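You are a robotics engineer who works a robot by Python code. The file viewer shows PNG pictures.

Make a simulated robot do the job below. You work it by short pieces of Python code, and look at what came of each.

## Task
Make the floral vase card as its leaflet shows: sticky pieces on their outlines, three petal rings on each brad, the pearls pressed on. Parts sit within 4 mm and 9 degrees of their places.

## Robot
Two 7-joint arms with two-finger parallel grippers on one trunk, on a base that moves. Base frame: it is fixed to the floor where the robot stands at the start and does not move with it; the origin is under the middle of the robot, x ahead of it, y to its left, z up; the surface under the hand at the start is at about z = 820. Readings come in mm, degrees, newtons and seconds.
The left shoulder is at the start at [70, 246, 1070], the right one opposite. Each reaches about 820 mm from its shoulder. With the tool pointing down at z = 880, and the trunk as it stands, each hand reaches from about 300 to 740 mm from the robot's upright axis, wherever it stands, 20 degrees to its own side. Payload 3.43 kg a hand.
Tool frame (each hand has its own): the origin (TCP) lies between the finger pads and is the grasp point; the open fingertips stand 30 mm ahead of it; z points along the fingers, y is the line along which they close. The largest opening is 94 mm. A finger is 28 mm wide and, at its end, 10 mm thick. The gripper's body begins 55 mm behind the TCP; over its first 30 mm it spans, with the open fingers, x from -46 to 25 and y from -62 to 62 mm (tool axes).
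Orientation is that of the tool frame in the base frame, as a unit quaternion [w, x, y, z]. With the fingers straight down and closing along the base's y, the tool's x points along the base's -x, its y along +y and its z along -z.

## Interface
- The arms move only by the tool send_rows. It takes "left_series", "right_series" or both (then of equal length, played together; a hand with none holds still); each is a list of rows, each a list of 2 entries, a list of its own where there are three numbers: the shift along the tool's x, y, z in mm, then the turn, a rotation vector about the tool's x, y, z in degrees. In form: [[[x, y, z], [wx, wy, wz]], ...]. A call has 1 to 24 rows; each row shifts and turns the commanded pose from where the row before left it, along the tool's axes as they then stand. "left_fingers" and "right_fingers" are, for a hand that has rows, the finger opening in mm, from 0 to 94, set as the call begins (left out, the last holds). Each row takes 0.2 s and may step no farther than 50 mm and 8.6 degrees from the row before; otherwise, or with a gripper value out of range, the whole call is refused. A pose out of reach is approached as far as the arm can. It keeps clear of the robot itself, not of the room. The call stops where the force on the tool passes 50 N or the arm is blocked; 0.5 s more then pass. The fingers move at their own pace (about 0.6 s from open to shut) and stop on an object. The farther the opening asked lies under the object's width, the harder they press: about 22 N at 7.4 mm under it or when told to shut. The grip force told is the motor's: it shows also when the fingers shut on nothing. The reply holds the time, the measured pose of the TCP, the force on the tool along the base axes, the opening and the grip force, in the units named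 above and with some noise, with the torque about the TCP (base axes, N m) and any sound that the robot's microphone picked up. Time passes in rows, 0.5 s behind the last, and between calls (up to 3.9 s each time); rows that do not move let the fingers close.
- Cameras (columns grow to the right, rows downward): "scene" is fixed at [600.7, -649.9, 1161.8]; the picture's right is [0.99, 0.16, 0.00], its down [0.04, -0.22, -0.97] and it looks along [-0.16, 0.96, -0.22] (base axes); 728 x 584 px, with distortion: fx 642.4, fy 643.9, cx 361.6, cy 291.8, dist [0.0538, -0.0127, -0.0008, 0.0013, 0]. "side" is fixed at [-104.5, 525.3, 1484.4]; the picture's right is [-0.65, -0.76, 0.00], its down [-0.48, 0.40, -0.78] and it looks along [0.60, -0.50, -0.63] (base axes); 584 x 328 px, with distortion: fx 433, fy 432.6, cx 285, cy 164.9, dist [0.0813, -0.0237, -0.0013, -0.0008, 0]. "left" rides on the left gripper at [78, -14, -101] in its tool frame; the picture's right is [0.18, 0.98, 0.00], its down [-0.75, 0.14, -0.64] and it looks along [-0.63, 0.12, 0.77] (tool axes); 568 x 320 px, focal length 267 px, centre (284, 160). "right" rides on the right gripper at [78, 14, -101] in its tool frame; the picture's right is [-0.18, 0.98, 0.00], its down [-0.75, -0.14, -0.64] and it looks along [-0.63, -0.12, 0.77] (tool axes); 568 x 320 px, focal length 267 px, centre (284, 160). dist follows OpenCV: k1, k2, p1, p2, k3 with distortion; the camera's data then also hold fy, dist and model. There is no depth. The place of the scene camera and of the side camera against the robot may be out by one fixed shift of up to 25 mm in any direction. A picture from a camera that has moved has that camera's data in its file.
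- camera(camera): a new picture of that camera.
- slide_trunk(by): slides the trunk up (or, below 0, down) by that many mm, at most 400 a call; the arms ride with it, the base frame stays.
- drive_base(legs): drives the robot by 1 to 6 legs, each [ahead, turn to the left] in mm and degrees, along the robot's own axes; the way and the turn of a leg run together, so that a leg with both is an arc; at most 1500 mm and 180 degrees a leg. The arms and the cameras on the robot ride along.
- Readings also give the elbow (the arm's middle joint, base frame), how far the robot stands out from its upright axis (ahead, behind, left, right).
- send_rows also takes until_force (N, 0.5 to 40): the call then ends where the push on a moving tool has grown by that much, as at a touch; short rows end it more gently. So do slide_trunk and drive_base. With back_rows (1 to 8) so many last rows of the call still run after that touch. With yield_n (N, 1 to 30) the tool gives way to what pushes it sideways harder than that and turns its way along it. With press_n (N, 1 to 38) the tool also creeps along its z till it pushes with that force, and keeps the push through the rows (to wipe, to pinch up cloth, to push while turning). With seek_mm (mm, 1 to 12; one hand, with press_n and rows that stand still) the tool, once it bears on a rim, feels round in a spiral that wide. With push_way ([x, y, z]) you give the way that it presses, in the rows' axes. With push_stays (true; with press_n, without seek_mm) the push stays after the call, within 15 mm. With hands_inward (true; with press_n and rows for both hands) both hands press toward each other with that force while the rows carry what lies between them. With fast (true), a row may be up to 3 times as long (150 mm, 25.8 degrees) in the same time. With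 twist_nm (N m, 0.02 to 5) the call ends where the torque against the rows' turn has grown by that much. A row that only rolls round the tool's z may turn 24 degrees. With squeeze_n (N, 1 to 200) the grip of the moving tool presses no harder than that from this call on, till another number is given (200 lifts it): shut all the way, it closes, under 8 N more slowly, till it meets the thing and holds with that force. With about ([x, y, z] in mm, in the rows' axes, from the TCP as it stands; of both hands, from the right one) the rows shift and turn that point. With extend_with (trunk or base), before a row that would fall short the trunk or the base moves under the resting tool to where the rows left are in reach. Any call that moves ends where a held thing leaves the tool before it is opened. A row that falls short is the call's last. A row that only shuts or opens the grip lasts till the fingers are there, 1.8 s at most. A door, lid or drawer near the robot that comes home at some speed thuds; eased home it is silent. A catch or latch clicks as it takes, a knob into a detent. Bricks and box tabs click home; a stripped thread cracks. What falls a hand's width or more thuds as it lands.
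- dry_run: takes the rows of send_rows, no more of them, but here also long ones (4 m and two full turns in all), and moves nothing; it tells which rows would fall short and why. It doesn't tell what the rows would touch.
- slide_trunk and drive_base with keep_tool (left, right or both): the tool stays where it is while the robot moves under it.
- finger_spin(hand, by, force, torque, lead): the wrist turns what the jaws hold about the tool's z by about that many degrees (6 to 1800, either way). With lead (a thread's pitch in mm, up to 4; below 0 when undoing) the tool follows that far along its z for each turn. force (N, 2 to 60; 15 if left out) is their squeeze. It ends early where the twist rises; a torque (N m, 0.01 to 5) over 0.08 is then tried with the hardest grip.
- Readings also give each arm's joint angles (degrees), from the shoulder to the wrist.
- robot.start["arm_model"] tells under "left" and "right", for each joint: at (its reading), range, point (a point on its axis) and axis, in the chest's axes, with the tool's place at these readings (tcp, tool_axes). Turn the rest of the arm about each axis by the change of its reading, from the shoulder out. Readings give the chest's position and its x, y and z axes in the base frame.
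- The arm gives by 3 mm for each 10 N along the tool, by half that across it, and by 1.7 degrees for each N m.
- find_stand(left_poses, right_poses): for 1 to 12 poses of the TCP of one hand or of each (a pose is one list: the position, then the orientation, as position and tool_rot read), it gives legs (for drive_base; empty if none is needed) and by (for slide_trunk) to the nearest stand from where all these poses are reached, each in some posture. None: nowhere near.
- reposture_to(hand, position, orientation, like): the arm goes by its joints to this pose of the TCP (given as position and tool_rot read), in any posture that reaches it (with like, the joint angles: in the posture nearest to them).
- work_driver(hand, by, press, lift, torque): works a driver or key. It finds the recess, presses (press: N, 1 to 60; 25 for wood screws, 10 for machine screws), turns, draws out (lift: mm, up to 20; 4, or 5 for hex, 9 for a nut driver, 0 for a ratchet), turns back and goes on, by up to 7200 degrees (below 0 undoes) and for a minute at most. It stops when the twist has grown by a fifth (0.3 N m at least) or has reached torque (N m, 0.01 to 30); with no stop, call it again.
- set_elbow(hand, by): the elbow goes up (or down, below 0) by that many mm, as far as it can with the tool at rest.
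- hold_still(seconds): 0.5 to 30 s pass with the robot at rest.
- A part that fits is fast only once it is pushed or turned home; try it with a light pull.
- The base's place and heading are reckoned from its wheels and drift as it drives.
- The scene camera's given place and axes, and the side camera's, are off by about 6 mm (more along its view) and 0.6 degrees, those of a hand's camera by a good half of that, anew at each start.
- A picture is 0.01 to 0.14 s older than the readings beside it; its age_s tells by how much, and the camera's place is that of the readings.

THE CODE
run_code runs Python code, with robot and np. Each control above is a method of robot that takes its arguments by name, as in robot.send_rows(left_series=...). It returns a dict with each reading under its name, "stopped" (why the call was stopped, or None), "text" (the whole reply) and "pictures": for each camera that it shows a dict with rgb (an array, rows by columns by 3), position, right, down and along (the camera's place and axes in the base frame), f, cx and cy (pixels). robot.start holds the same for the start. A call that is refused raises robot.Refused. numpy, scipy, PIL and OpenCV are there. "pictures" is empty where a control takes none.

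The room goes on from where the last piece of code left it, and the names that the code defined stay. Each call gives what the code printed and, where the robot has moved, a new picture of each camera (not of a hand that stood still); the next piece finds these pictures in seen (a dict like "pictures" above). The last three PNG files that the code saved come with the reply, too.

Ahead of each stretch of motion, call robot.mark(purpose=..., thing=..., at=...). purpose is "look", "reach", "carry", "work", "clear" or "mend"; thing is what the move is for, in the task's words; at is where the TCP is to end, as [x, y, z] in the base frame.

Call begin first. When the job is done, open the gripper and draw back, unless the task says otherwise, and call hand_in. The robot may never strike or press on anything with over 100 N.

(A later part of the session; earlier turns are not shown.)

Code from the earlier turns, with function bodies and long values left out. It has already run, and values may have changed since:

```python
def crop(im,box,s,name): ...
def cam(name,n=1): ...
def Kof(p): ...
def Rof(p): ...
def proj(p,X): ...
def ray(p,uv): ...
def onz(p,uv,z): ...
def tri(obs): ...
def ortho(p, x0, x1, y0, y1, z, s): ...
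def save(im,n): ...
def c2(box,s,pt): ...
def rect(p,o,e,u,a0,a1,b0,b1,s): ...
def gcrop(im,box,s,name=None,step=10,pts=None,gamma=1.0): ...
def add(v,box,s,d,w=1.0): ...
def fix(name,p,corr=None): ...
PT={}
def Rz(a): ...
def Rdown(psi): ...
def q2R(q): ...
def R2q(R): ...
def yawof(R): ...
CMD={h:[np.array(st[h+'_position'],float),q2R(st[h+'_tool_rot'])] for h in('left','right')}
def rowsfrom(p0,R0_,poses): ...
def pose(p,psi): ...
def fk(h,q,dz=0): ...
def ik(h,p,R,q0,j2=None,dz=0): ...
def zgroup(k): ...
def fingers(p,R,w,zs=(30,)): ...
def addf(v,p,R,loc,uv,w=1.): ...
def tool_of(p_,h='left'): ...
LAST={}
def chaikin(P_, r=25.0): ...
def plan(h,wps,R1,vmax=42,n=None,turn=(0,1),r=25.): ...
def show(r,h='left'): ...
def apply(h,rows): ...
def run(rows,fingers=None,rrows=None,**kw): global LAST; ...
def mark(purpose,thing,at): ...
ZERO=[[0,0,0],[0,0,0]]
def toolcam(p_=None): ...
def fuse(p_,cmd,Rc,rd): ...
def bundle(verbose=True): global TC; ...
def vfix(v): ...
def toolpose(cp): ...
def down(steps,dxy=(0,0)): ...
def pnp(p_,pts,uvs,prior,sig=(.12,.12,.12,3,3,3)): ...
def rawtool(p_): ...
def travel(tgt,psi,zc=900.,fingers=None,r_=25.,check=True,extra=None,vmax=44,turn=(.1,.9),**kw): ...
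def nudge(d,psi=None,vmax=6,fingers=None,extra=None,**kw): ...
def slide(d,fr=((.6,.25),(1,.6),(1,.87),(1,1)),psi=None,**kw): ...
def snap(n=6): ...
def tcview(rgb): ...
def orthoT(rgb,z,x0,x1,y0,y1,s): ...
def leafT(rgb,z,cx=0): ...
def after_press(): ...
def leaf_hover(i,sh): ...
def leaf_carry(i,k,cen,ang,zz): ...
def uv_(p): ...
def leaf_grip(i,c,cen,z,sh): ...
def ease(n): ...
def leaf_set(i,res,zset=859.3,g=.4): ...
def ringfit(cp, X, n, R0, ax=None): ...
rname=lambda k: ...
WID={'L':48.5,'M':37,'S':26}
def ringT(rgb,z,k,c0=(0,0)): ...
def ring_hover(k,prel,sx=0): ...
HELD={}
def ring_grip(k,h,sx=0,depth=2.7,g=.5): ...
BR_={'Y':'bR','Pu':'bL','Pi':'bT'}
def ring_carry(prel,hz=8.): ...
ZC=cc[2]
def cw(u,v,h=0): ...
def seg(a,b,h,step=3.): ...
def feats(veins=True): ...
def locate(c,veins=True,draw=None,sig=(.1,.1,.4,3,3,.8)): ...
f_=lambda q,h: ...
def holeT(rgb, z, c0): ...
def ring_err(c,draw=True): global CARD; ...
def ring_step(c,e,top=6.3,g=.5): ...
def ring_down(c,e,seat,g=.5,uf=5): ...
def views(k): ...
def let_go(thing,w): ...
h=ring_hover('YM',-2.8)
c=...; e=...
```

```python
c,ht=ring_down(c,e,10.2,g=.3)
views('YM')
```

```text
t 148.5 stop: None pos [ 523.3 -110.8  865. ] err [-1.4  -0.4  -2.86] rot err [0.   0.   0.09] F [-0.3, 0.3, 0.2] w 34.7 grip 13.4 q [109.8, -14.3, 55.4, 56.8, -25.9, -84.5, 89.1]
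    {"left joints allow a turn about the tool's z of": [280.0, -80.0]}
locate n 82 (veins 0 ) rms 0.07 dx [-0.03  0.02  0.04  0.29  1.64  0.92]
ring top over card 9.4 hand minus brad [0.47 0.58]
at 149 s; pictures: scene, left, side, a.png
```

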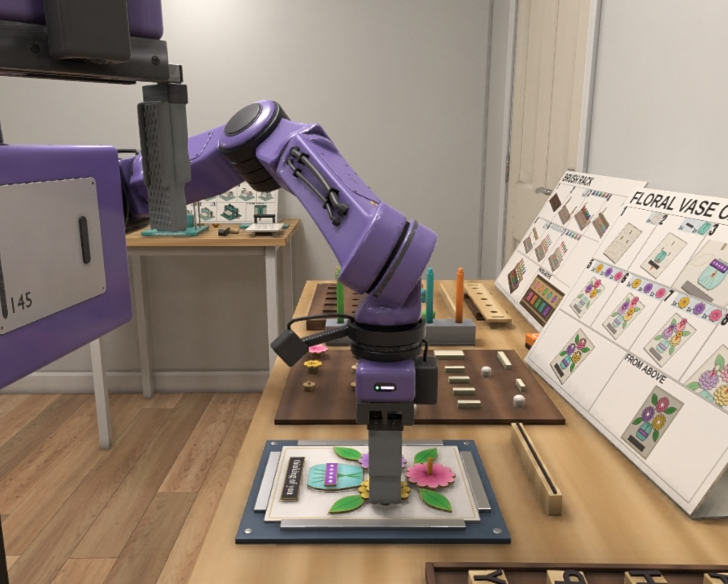

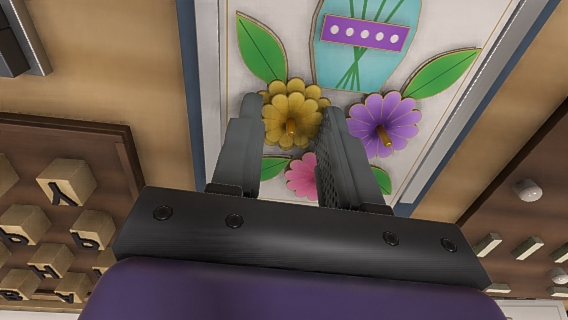

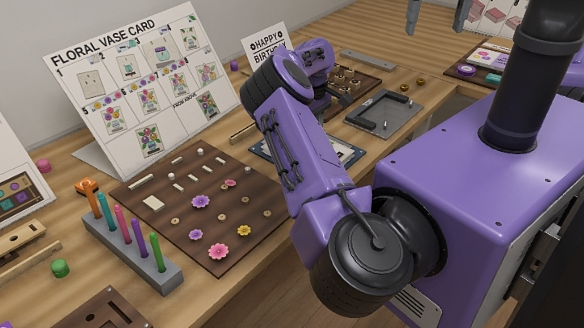

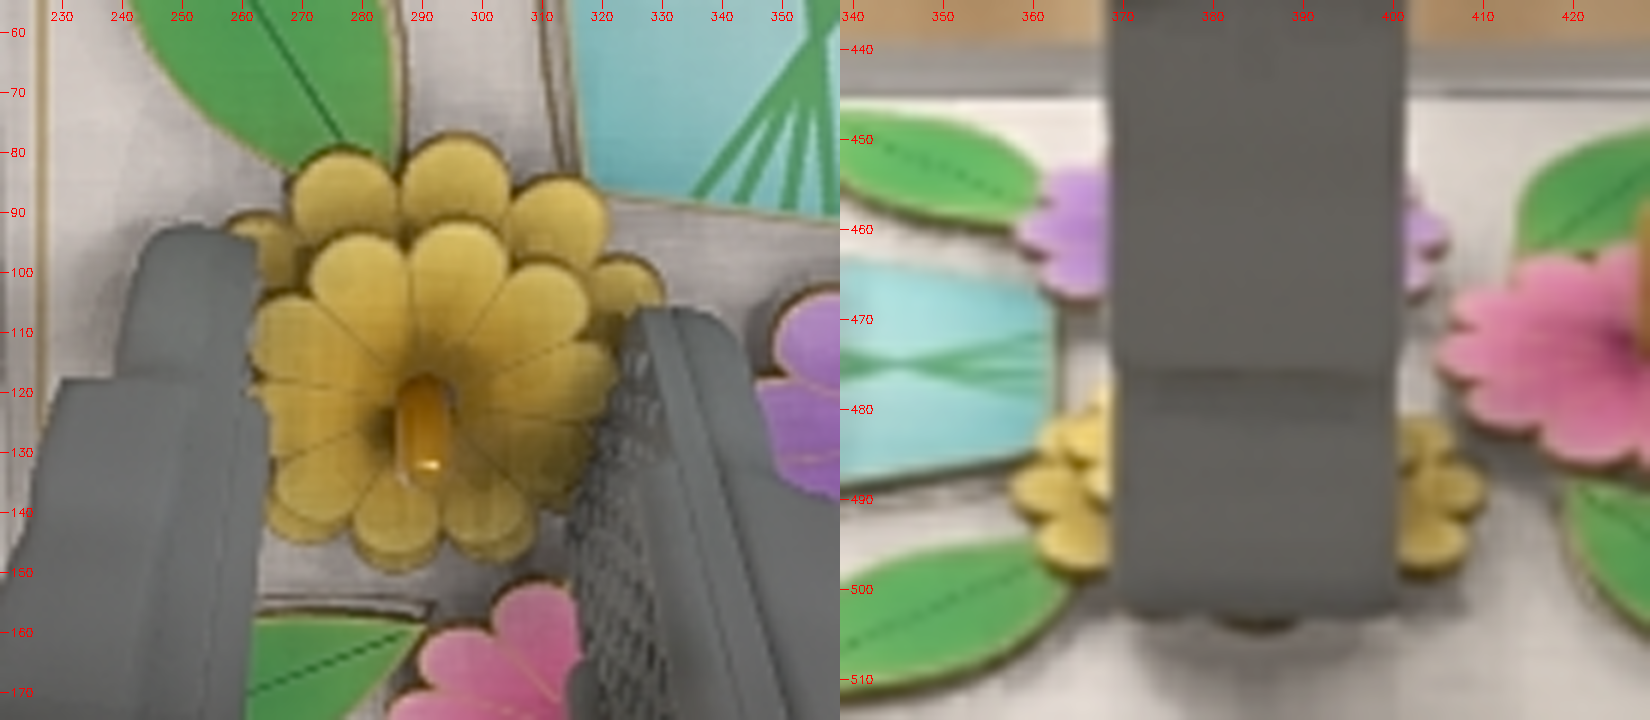

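```python
let_go(rname('YM'),42)
CMD['left'][0][2]=866.3
CARD=np.array([.3,-.6,0])
h=ring_hover('PuM',16)
assert np.abs(h[1]).max()<3.5
if ring_grip('PuM',h,depth=2.9):
    c=ring_carry(-3,hz=5)
    e=ring_err(c)
    c,e=ring_step(c,e,top=5.8)
    views('PuM')
```

```text
t 149.1 stop: None pos [ 523.5 -110.7  865. ] err [-1.2  -0.3  -2.86] rot err [0.11 0.01 0.09] F [0.2, -0.5, -0.1] w 41.6 grip 0.0 q [109.8, -14.3, 55.4, 56.7, -25.8, -84.5, 89.1]
    {'left_mean force': [-0.05, -0.24, -0.39], 'right_mean force': [0.06, -0.13, -0.16], "left joints allow a turn about the tool's z of": [280.0, -80.0]}
t 152.1 stop: None pos [504.  222.4 877.4] err [-0.47 -1.08 -0.56] rot err [-0.09 -0.14 -0.01] F [0.7, -0.7, -0.7] w 46.6 grip 0.0 q [130.9, 38.9, 38.0, 103.6, -41.6, -74.1, 89.5]
    {"left joints allow a turn about the tool's z of": [280.0, -140.0]}
ring in tool [-1.74  0.75] r 18.17 phase -0.2 z 38.5 world [504.9  223.85 838.96] vs [504.47 223.48 838.96]
t 153.2 stop: None pos [504.7 224.  865.6] err [-0.15  0.1  -0.46] rot err [-0.09 -0.14  0.01] F [0.6, -0.8, 0.5] w 46.6 grip 0.0 q [129.1, 39.0, 38.2, 103.3, -43.3, -72.9, 89.5]
    {"left joints allow a turn about the tool's z of": [280.0, -140.0]}
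t 154.2 stop: None pos [504.9 224.  864.3] err [ 0.05  0.1  -1.76] rot err [-0.09 -0.14  0.01] F [0.1, 0.2, 0.2] w 34.4 grip 13.2 q [129.2, 39.2, 38.1, 103.5, -43.4, -72.8, 89.5]
    {'left_mean force': [0.05, 0.2, -0.03], 'right_mean force': [-0.26, 0.3, 0.01], "left joints allow a turn about the tool's z of": [280.0, -140.0]}
held [-0.41  0.03] r 18.14 phase 0.2 z 25.4
yaw -2.789057515124682
t 157.0 stop: None pos [514.1 -53.8 886.8] err [0.26 1.12 0.36] rot err [0.22 0.13 0.25] F [0.3, 0.2, -1.0] w 34.4 grip 13.5 q [116.6, -2.7, 55.7, 73.1, -28.0, -81.3, 89.7]
    {"left joints allow a turn about the tool's z of": [300.0, -100.0]}
ring minus brad [ 0.22  1.06 11.01]
locate n 88 (veins 0 ) rms 0.06 dx [-0.03 -0.06  0.03  0.03  0.25  0.05]
hole [-0.76 -0.02] 2.58 error u,v 0.63 1.07 ring top over brad tip 10.1 card shift [ 0.19 -0.81  0.  ]
t 158.0 stop: None pos [515.4 -55.9 880.7] err [ 1.74 -0.82 -1.74] rot err [0.22 0.13 0.25] F [-0.1, 0.1, -0.6] w 34.4 grip 12.7 q [116.1, -3.1, 55.3, 72.7, -28.3, -80.7, 89.5]
    {"left joints allow a turn about the tool's z of": [290.0, -100.0]}
locate n 87 (veins 0 ) rms 0.05 dx [-0.04 -0.06  0.08  0.74  0.56 -0.27]
hole [-0.82 -0.  ] 2.55 error u,v 1.26 0.11 ring top over brad tip 5.0 card shift [ 0.35 -1.56  0.  ]
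at 158 s; pictures: scene, left, side, a.png
```

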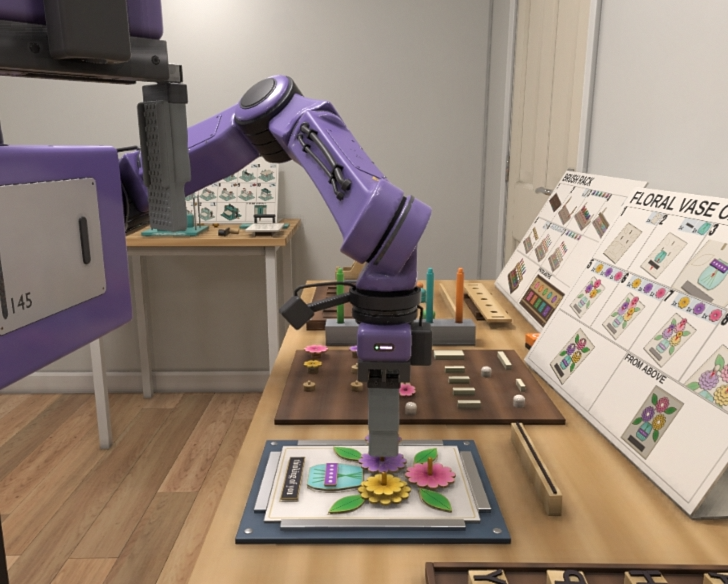

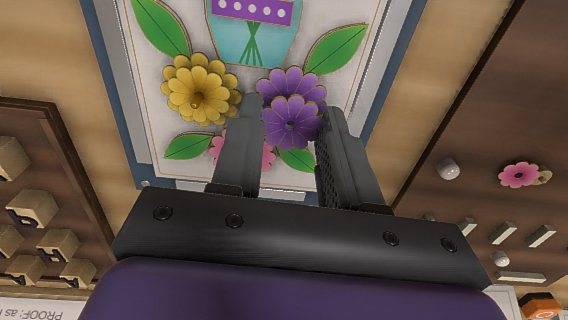

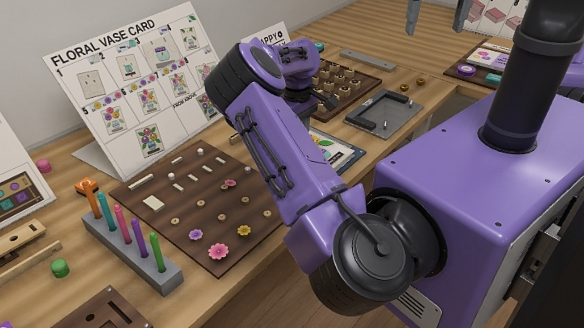

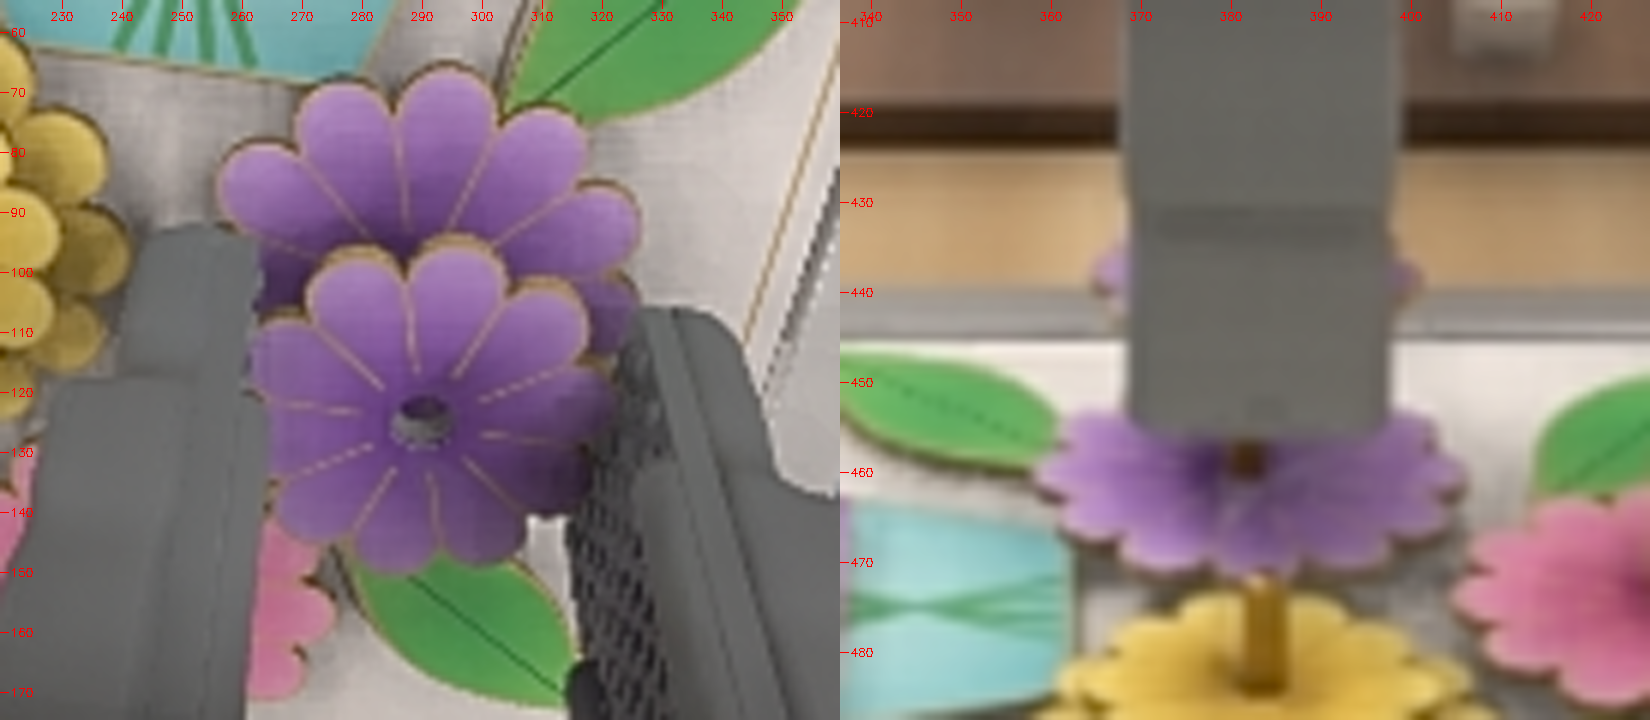

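```python
def ring_down(c,e,seat,g=.5,uf=5):
    total=e[2]+24-seat
    first=[0 if np.hypot(e[0],e[1])>.9 else .6,.6,.8,1.1,2]; rest=total-sum(first)-2.5
    if rest>0: n=int(np.ceil(rest/4.)); steps=first+[rest/n]*n+[1.5,1]
    else: steps=list(np.array(first+[1.5,1])*total/(sum(first)+2.5))
    r=run(down(steps,-g*e[:2]),until_force=uf)
    if r['stopped']: CMD['left'][0]=np.array(r['left_position'])-[0,0,1.]
    else: CMD['left'][0][2]=(CMD['left'][0][2]+r['left_position'][2])/2 if r['left_force'][2]<2 else CMD['left'][0][2]
    c=snap(6); cp=locate(c,veins=False); pt,Rt=cp['tool']
    print('ring top over card',round(pt[2]-HELD['z']-ZC,1),'hand minus brad',(pt+Rt@np.r_[HELD['use'],0]-PT[BR_[HELD['k'][:-1]]+'c'])[:2])
    return c,pt[2]-HELD['z']-ZC
c,ht=ring_down(c,e,10.2,g=.8)
views('PuM')
```

```text
t 160.3 stop: None pos [514.9 -55.5 865.1] err [ 2.22 -0.17  1.42] rot err [0.22 0.13 0.25] F [1.5, -1.1, 2.5] w 34.4 grip 12.8 q [115.0, -3.6, 54.1, 73.2, -29.8, -78.1, 89.1]
    {"left joints allow a turn about the tool's z of": [290.0, -100.0]}
locate n 64 (veins 0 ) rms 0.04 dx [-0.02 -0.01  0.15  0.37 -0.93  0.08]
ring top over card 11.5 hand minus brad [-0.2  -0.07]
at 160 s; pictures: scene, left, side, a.png
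```

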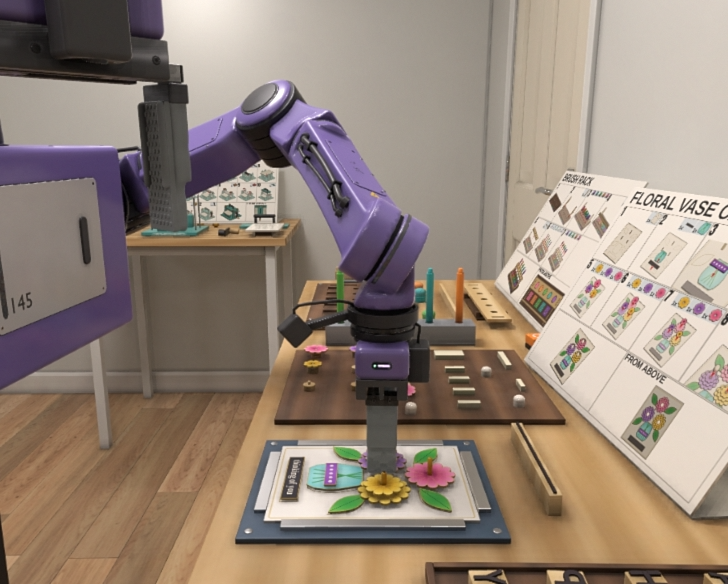

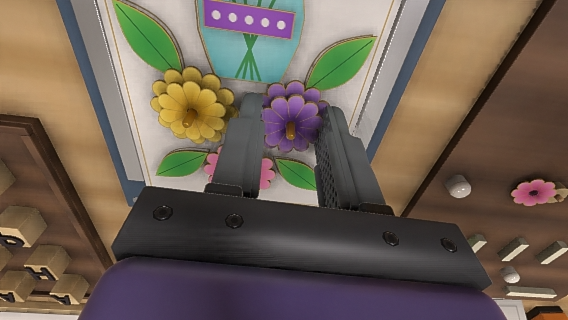

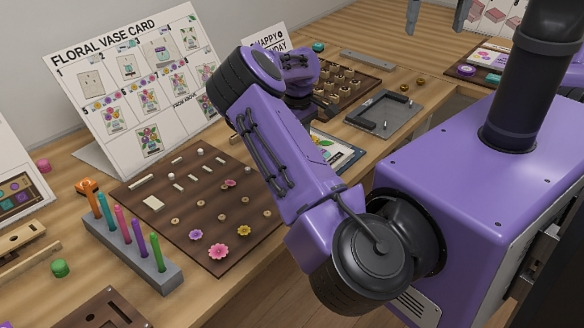

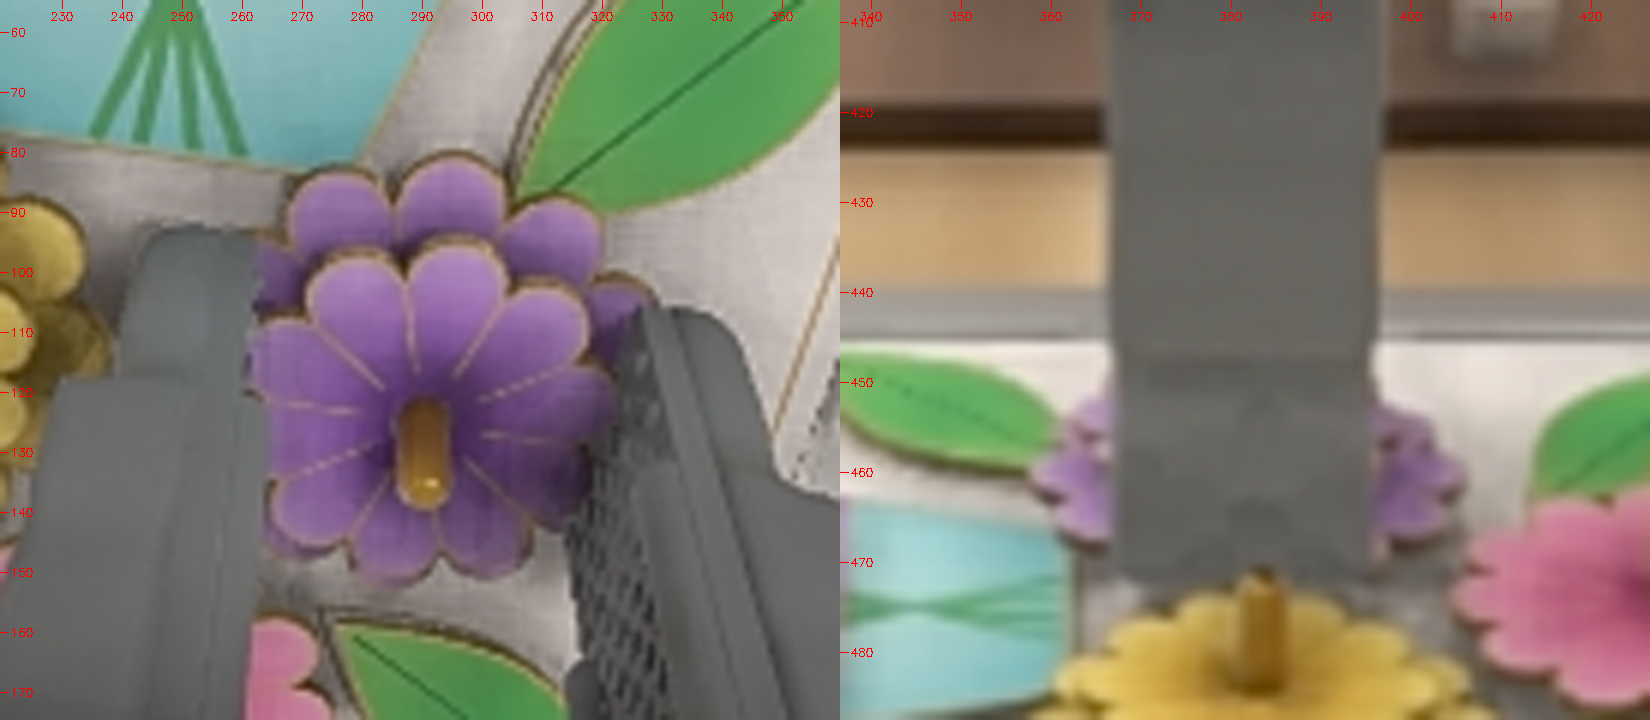

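```python
def let_go(thing,w):
    mark('clear',thing,CMD['left'][0])
    if LAST['left_force'][2]>2: run(down([-2.]))
    r=run([ZERO],fingers=w)
    p=np.array(r['left_position']); CMD['left'][0][:2]=(CMD['left'][0][:2]+p[:2])/2
let_go(rname('PuM'),41)
CARD=np.array([.3,-.9,0])
h=ring_hover('PiM',-1.2)
assert h is not None and np.abs(h[1]).max()<3.5
if ring_grip('PiM',h,depth=2.6):
    c=ring_carry(-3,hz=5)
    e=ring_err(c)
    c,e=ring_step(c,e,top=5.9)
    views('PiM')
```

```text
t 160.9 stop: None pos [514.9 -55.7 865.5] err [ 2.22 -0.37 -0.18] rot err [0.22 0.13 0.25] F [-0.1, -0.2, -0.3] w 34.4 grip 12.7 q [115.0, -3.7, 54.1, 73.0, -29.5, -78.3, 89.0]
    {"left joints allow a turn about the tool's z of": [290.0, -100.0]}
t 161.5 stop: None pos [515.  -55.5 865.6] err [ 2.32 -0.17 -0.08] rot err [-0.24  0.22  0.14] F [-0.8, -0.2, -0.3] w 40.5 grip 0.1 q [115.0, -3.3, 54.2, 73.4, -29.8, -77.7, 88.8]
    {'left_mean force': [0.15, 0.28, -0.1], 'right_mean force': [0.0, -0.25, -0.09], "left joints allow a turn about the tool's z of": [290.0, -100.0]}
t 164.6 stop: None pos [364.  268.1 876.9] err [-2.81 -1.34 -1.06] rot err [-0.13  0.22 -0.07] F [0.7, -0.2, -0.2] w 46.8 grip 0.0 q [152.9, 66.9, 23.4, 135.2, -54.2, -85.2, 86.2]
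    {"left joints allow a turn about the tool's z of": [260.0, -180.0]}
ring in tool [-4.45  1.  ] r 18.24 phase -0.2 z 38.8 world [367.88 270.4  838.95] vs [366.81 269.44 838.96]
Traceback (most recent call last):
  File "code74", line 10, in <module>
    assert h is not None and np.abs(h[1]).max()<3.5
           ^^^^^^^^^^^^^^^^^^^^^^^^^^^^^^^^^^^^^^^^
AssertionError
at 165 s; pictures: scene, left, side, a.png
```

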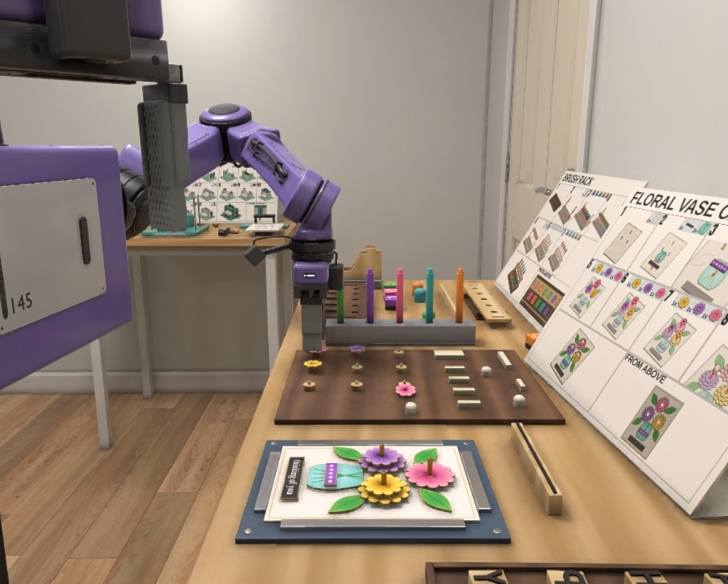

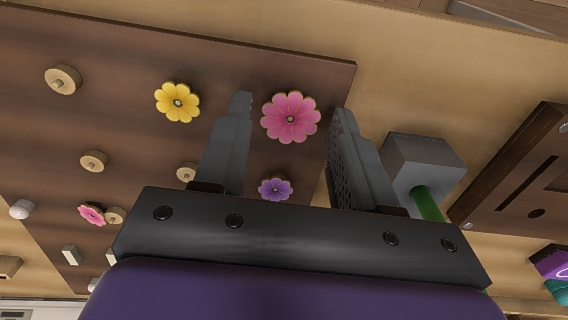

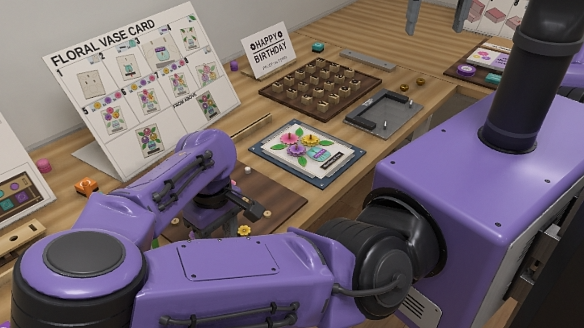

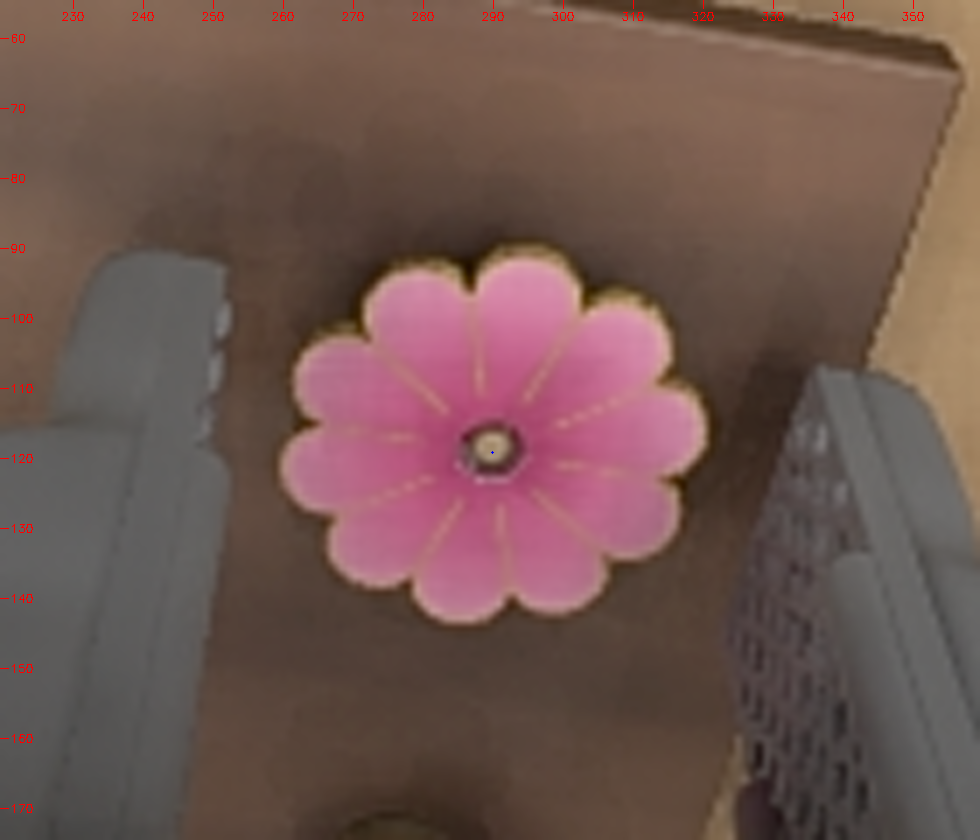

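```python
if ring_grip('PiM',h,depth=2.6,g=.65):
    c=ring_carry(-3,hz=5)
    e=ring_err(c)
    c,e=ring_step(c,e,top=5.9)
    views('PiM')
```

```text
t 165.8 stop: None pos [367.5 272.  865.4] err [-0.46  1.57 -0.96] rot err [-0.13  0.22 -0.07] F [0.1, 1.0, 0.5] w 46.8 grip 0.1 q [150.6, 66.4, 23.3, 134.3, -56.4, -83.1, 85.2]
    {"left joints allow a turn about the tool's z of": [260.0, -190.0]}
t 166.5 stop: None pos [367.7 271.9 865.2] err [-0.26  1.47 -1.16] rot err [-0.02  0.23 -0.07] F [-0.4, 0.6, -0.9] w 34.5 grip 13.4 q [150.5, 66.3, 23.3, 134.2, -56.4, -83.1, 85.2]
    {'left_mean force': [-0.04, 0.06, -0.01], 'right_mean force': [-0.01, 0.11, -0.14], "left joints allow a turn about the tool's z of": [260.0, -190.0]}
held [0.53 0.07] r 18.15 phase 0.0 z 26.4
yaw -2.990989648809716
t 169.8 stop: None pos [567.2 -74.8 886.6] err [ 2.42  0.52 -0.83] rot err [-0.12  0.11  0.34] F [-0.7, 0.9, 0.4] w 34.5 grip 13.3 q [109.0, -11.8, 54.8, 49.4, -22.6, -90.1, 83.3]
    {"left joints allow a turn about the tool's z of": [270.0, -100.0]}
ring minus brad [ 2.68  0.33 10.51]
locate n 61 (veins 0 ) rms 0.05 dx [-0.   -0.01  0.31  0.92  0.13  0.45]
hole [-0.06  0.06] 2.73 error u,v 3.23 0.58 ring top over brad tip 9.2 card shift [ 0.23 -1.9   0.  ]
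t 170.6 stop: None pos [564.9 -75.  883.8] err [ 0.54  1.07 -0.09] rot err [-0.11 -0.01  0.45] F [1.0, -0.5, 0.2] w 34.5 grip 13.6 q [109.1, -11.7, 54.6, 50.5, -23.0, -89.1, 83.5]
    {"left joints allow a turn about the tool's z of": [270.0, -100.0]}
locate n 64 (veins 0 ) rms 0.07 dx [ 0.   -0.01  0.25  0.48 -0.02  0.38]
hole [-0.21  0.01] 2.58 error u,v 0.61 0.26 ring top over brad tip 5.7 card shift [ 0.21 -1.84  0.  ]
at 171 s; pictures: scene, left, side, a.png
```

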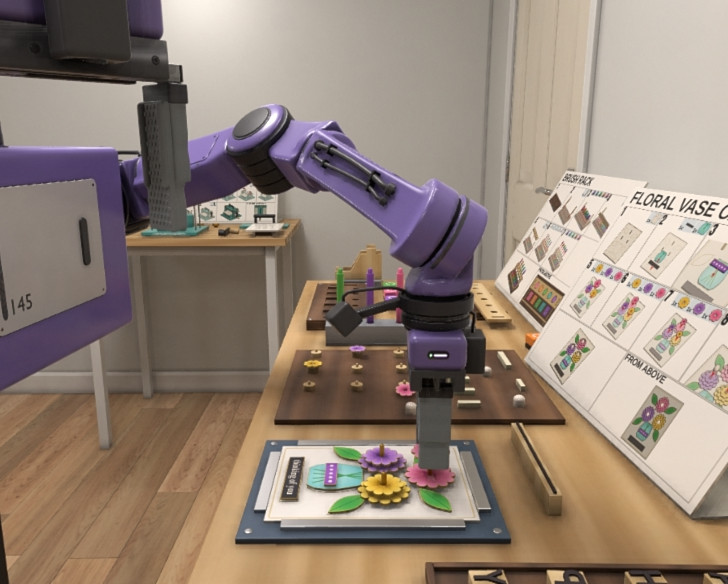

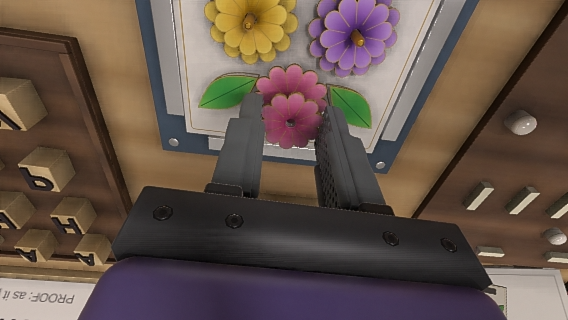

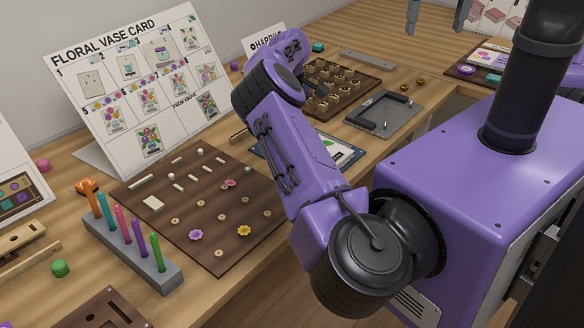

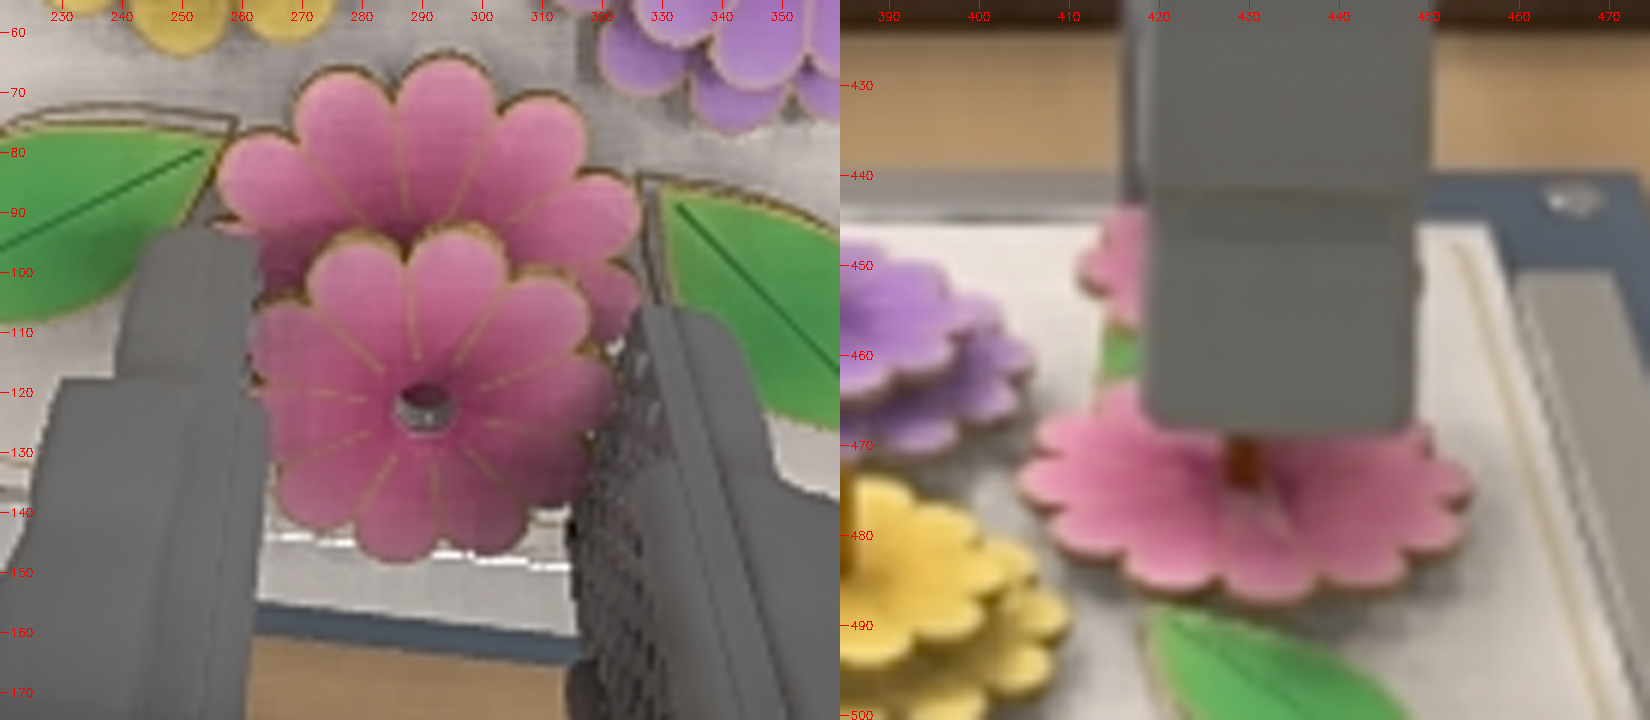

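```python
c,ht=ring_down(c,e,10.5,g=.9)
views('PiM')
```

```text
t 173.0 stop: None pos [563.9 -76.4 865.8] err [ 0.04 -0.01  1.09] rot err [-0.11 -0.01 -0.01] F [-0.6, 1.6, 0.0] w 34.5 grip 13.3 q [107.5, -12.2, 53.4, 50.3, -24.1, -86.9, 82.3]
    {"left joints allow a turn about the tool's z of": [270.0, -100.0]}
locate n 76 (veins 0 ) rms 0.08 dx [-0.   -0.01 -0.   -0.44  0.24  0.47]
ring top over card 11.3 hand minus brad [ 0.13 -0.5 ]
at 173 s; pictures: scene, left, side, a.png
```

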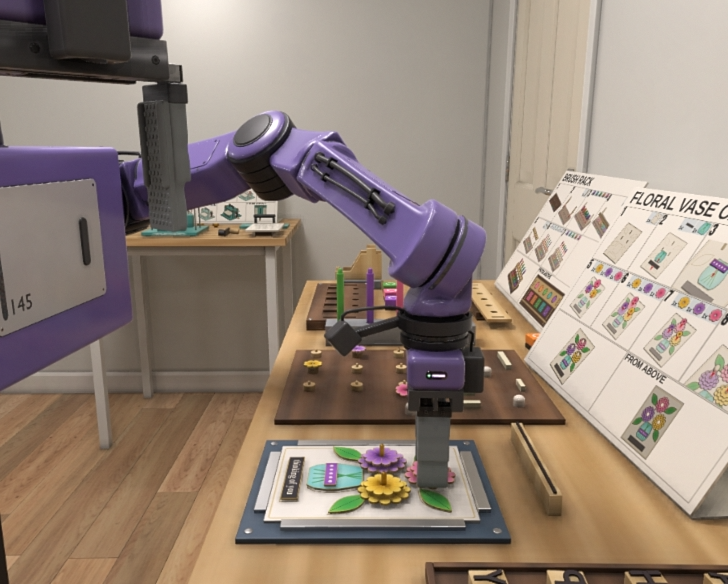

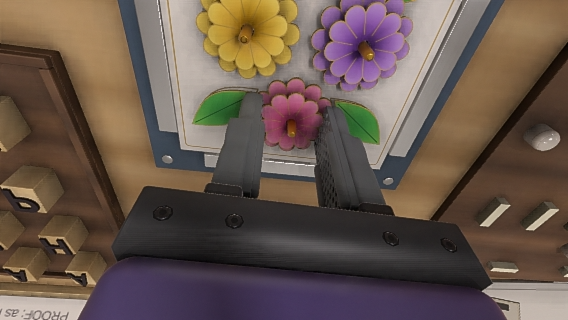

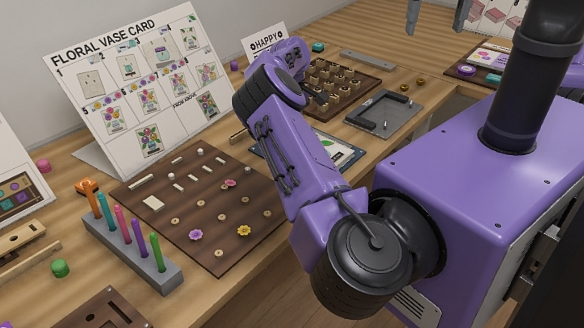

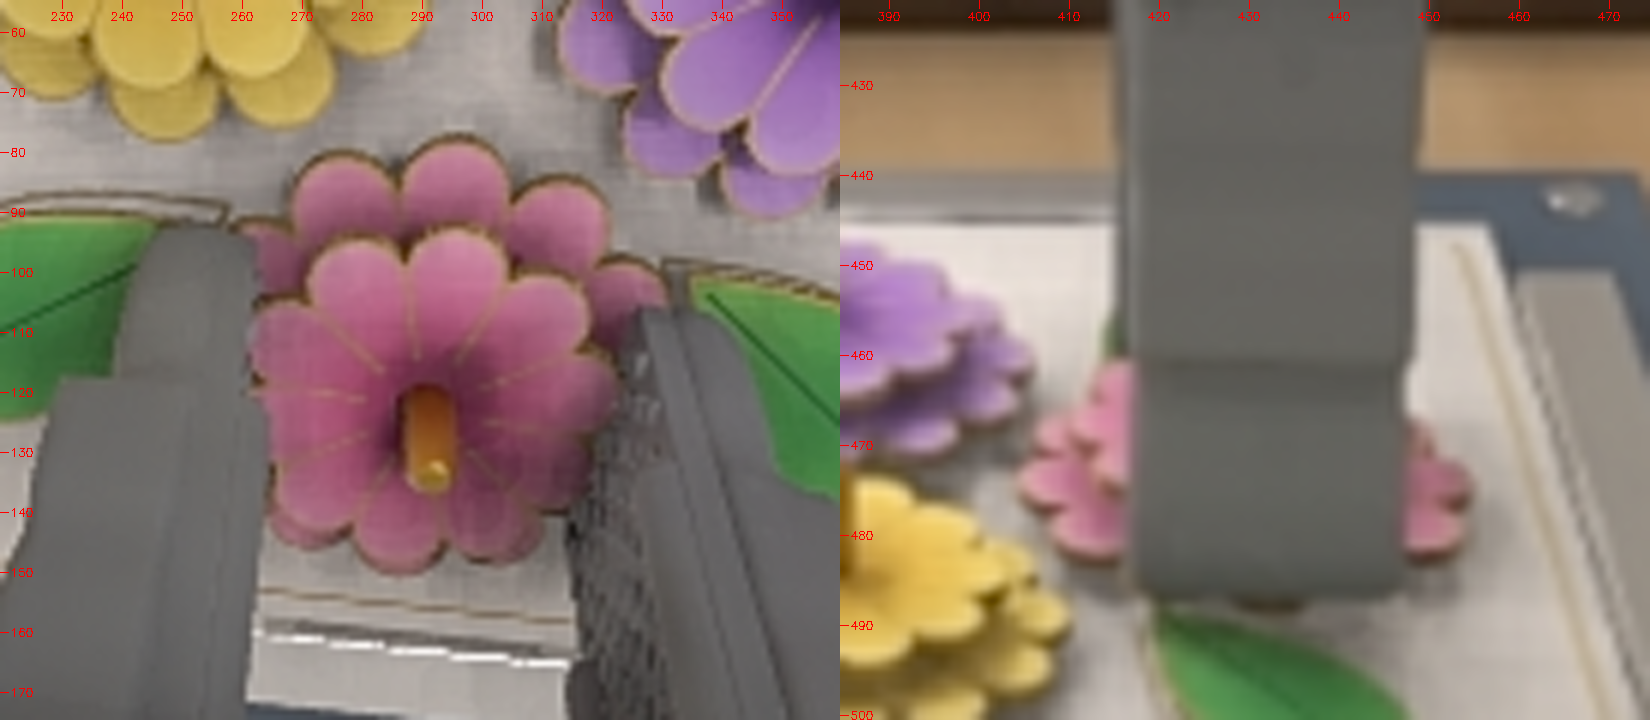

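```python
let_go(rname('PiM'),41)
WID['S']=25.6; CARD=np.array([.3,-1.2,0])
h=ring_hover('YS',0.2)
assert h is not None and abs(h[1][1])<3.5 and abs(h[1][0])<6
if ring_grip('YS',h,depth=2.6,g=.6):
    c=ring_carry(7.5,hz=5)
    e=ring_err(c)
    c,e=ring_step(c,e,top=5.9)
    views('YS')
```

```text
t 173.5 stop: None pos [564.  -76.8 865.4] err [ 0.14 -0.41  0.14] rot err [-0.01  0.11 -0.01] F [0.0, -0.7, 0.4] w 40.4 grip 0.1 q [107.4, -12.3, 53.4, 50.3, -24.1, -86.9, 82.3]
    {'left_mean force': [0.27, 0.71, 0.28], 'right_mean force': [0.31, 0.27, -0.19], "left joints allow a turn about the tool's z of": [270.0, -100.0]}
t 176.5 stop: None pos [378.3 202.6 877.8] err [ 0.19  0.35 -0.16] rot err [ 0.01 -0.11  0.14] F [0.6, -0.4, 1.1] w 36.6 grip 0.1 q [144.3, 47.5, 32.9, 131.7, -50.1, -71.5, 90.7]
    {"left joints allow a turn about the tool's z of": [280.0, -160.0]}
ring in tool [-0.92  0.71] r 12.83 phase 22.4 z 39.4 world [379.76 202.95 838.96] vs [378.11 202.25 838.96]
t 177.7 stop: None pos [378.8 203.8 864.9] err [-0.94  0.86 -1.46] rot err [0.   0.   0.14] F [0.6, 0.3, -1.0] w 36.6 grip 0.1 q [141.9, 47.9, 32.7, 131.8, -53.2, -70.3, 91.4]
    {"left joints allow a turn about the tool's z of": [280.0, -170.0]}
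t 178.5 stop: None pos [378.  204.1 866.1] err [-1.74  1.16 -0.26] rot err [0.   0.   0.14] F [-0.1, 0.9, 2.2] w 25.5 grip 16.9 q [141.9, 47.9, 32.8, 131.8, -53.1, -70.5, 91.4]
    {'left_mean force': [-0.23, 0.22, 1.86], 'right_mean force': [-0.29, -0.13, -0.05], "left joints allow a turn about the tool's z of": [280.0, -170.0]}
held [-1.76  0.16] r 12.75 phase -20.8 z 27.2
yaw 9.219908365250264
t 181.5 stop: None pos [ 520.4 -109.   887.1] err [-1.38  2.36 -1.13] rot err [0.   0.   0.25] F [0.1, -0.4, 1.0] w 25.4 grip 17.3 q [114.4, -14.8, 53.0, 58.2, -20.3, -84.1, 99.9]
    {"left joints allow a turn about the tool's z of": [300.0, -60.0]}
ring minus brad [-1.17  2.27 10.19]
locate n 98 (veins 0 ) rms 0.04 dx [-0.02 -0.01  0.19 -0.82  0.16  0.33]
hole [-2.06  0.37] 2.67 error u,v -0.17 1.85 ring top over brad tip 9.0 card shift [-0.36 -0.64  0.  ]
t 182.4 stop: None pos [ 521.7 -111.1  883.7] err [ 0.61 -0.2  -0.89] rot err [0.   0.   0.25] F [-0.4, -0.4, 0.3] w 25.4 grip 16.7 q [113.9, -15.2, 52.7, 57.8, -20.5, -83.8, 99.8]
    {"left joints allow a turn about the tool's z of": [300.0, -60.0]}
locate n 100 (veins 0 ) rms 0.05 dx [-0.   -0.02  0.16  0.3   0.61  0.28]
hole [-2.19  0.39] 2.58 error u,v -0.0 0.55 ring top over brad tip 4.9 card shift [-0.35 -1.58  0.  ]
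at 182 s; pictures: scene, left, side, a.png
```

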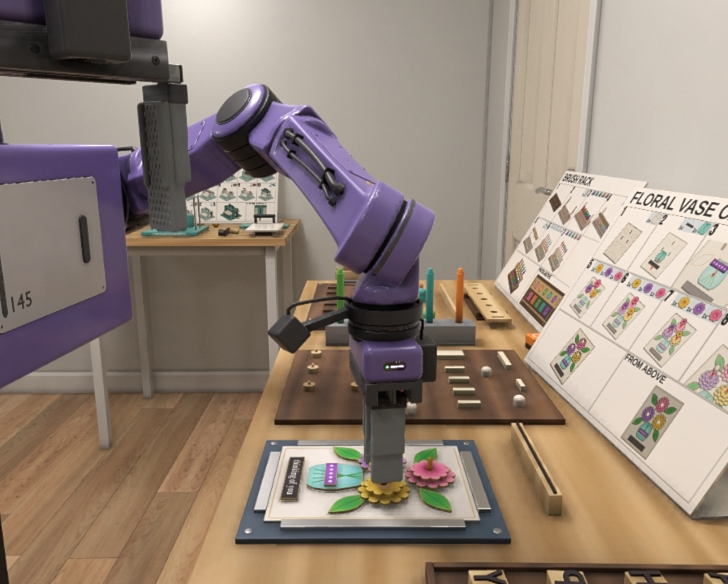

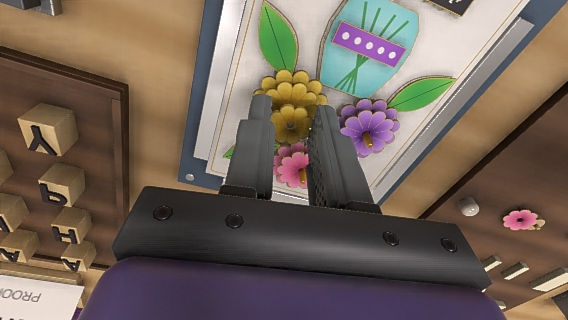

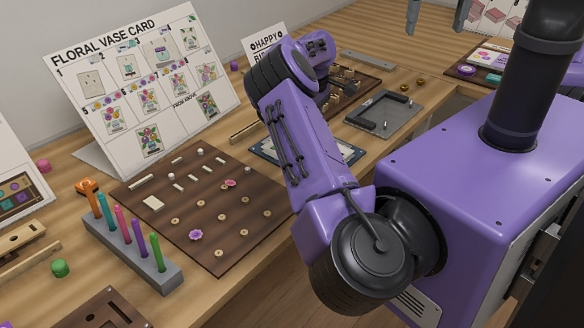

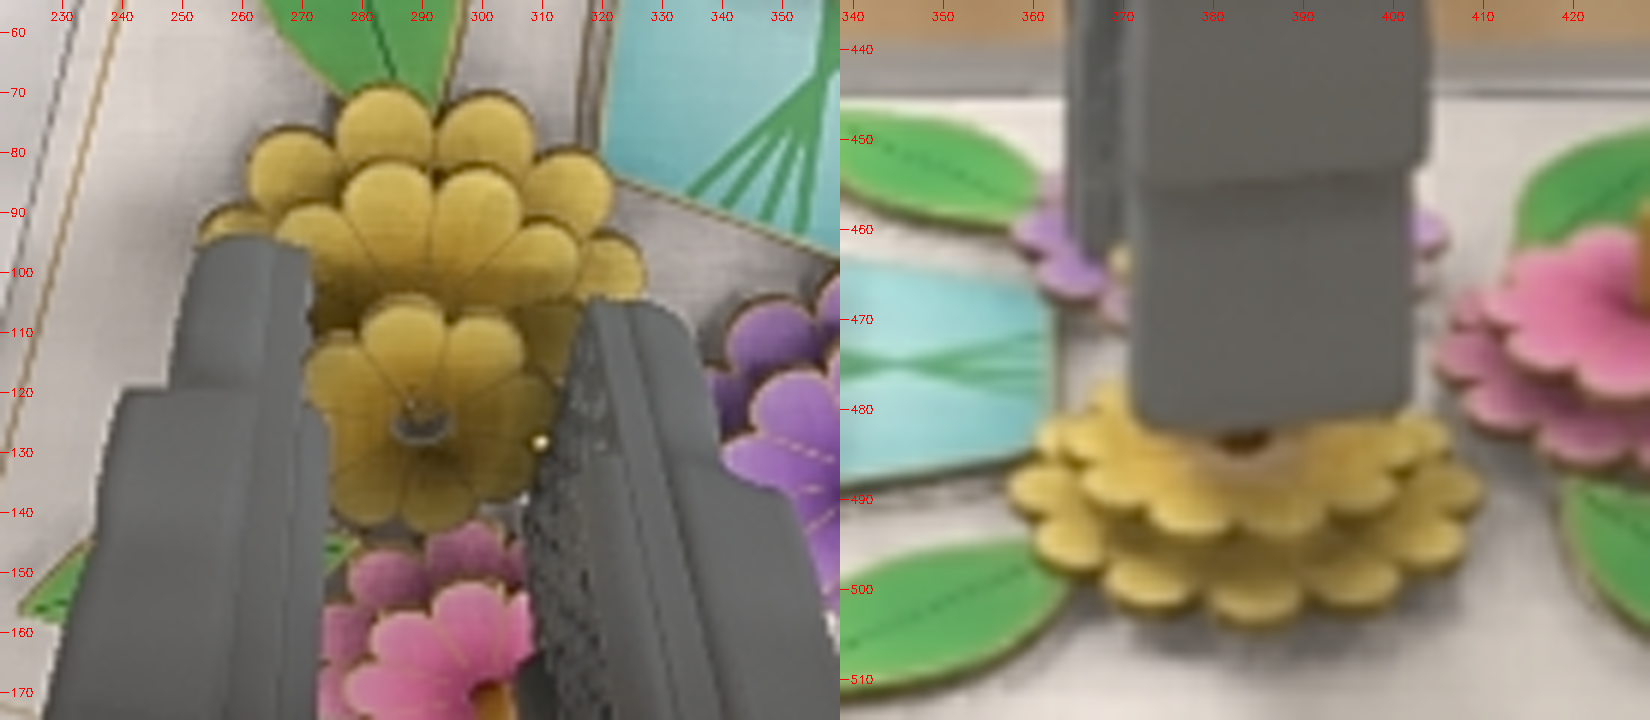

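```python
c,ht=ring_down(c,e,15.4,g=.5)
views('YS')
```

```text
t 184.5 stop: None pos [ 521.9 -112.1  870.7] err [ 0.76 -0.93 -0.41] rot err [ 0.24 -0.08  0.25] F [0.8, 3.0, 2.4] w 25.4 grip 17.1 q [112.8, -15.9, 51.7, 57.4, -21.2, -82.5, 99.4]
    {"left joints allow a turn about the tool's z of": [300.0, -60.0]}
locate n 94 (veins 0 ) rms 0.04 dx [-0.01 -0.03  0.19  0.06  0.09 -0.13]
ring top over card 16.2 hand minus brad [0.26 0.31]
at 185 s; pictures: scene, left, side, a.png
```

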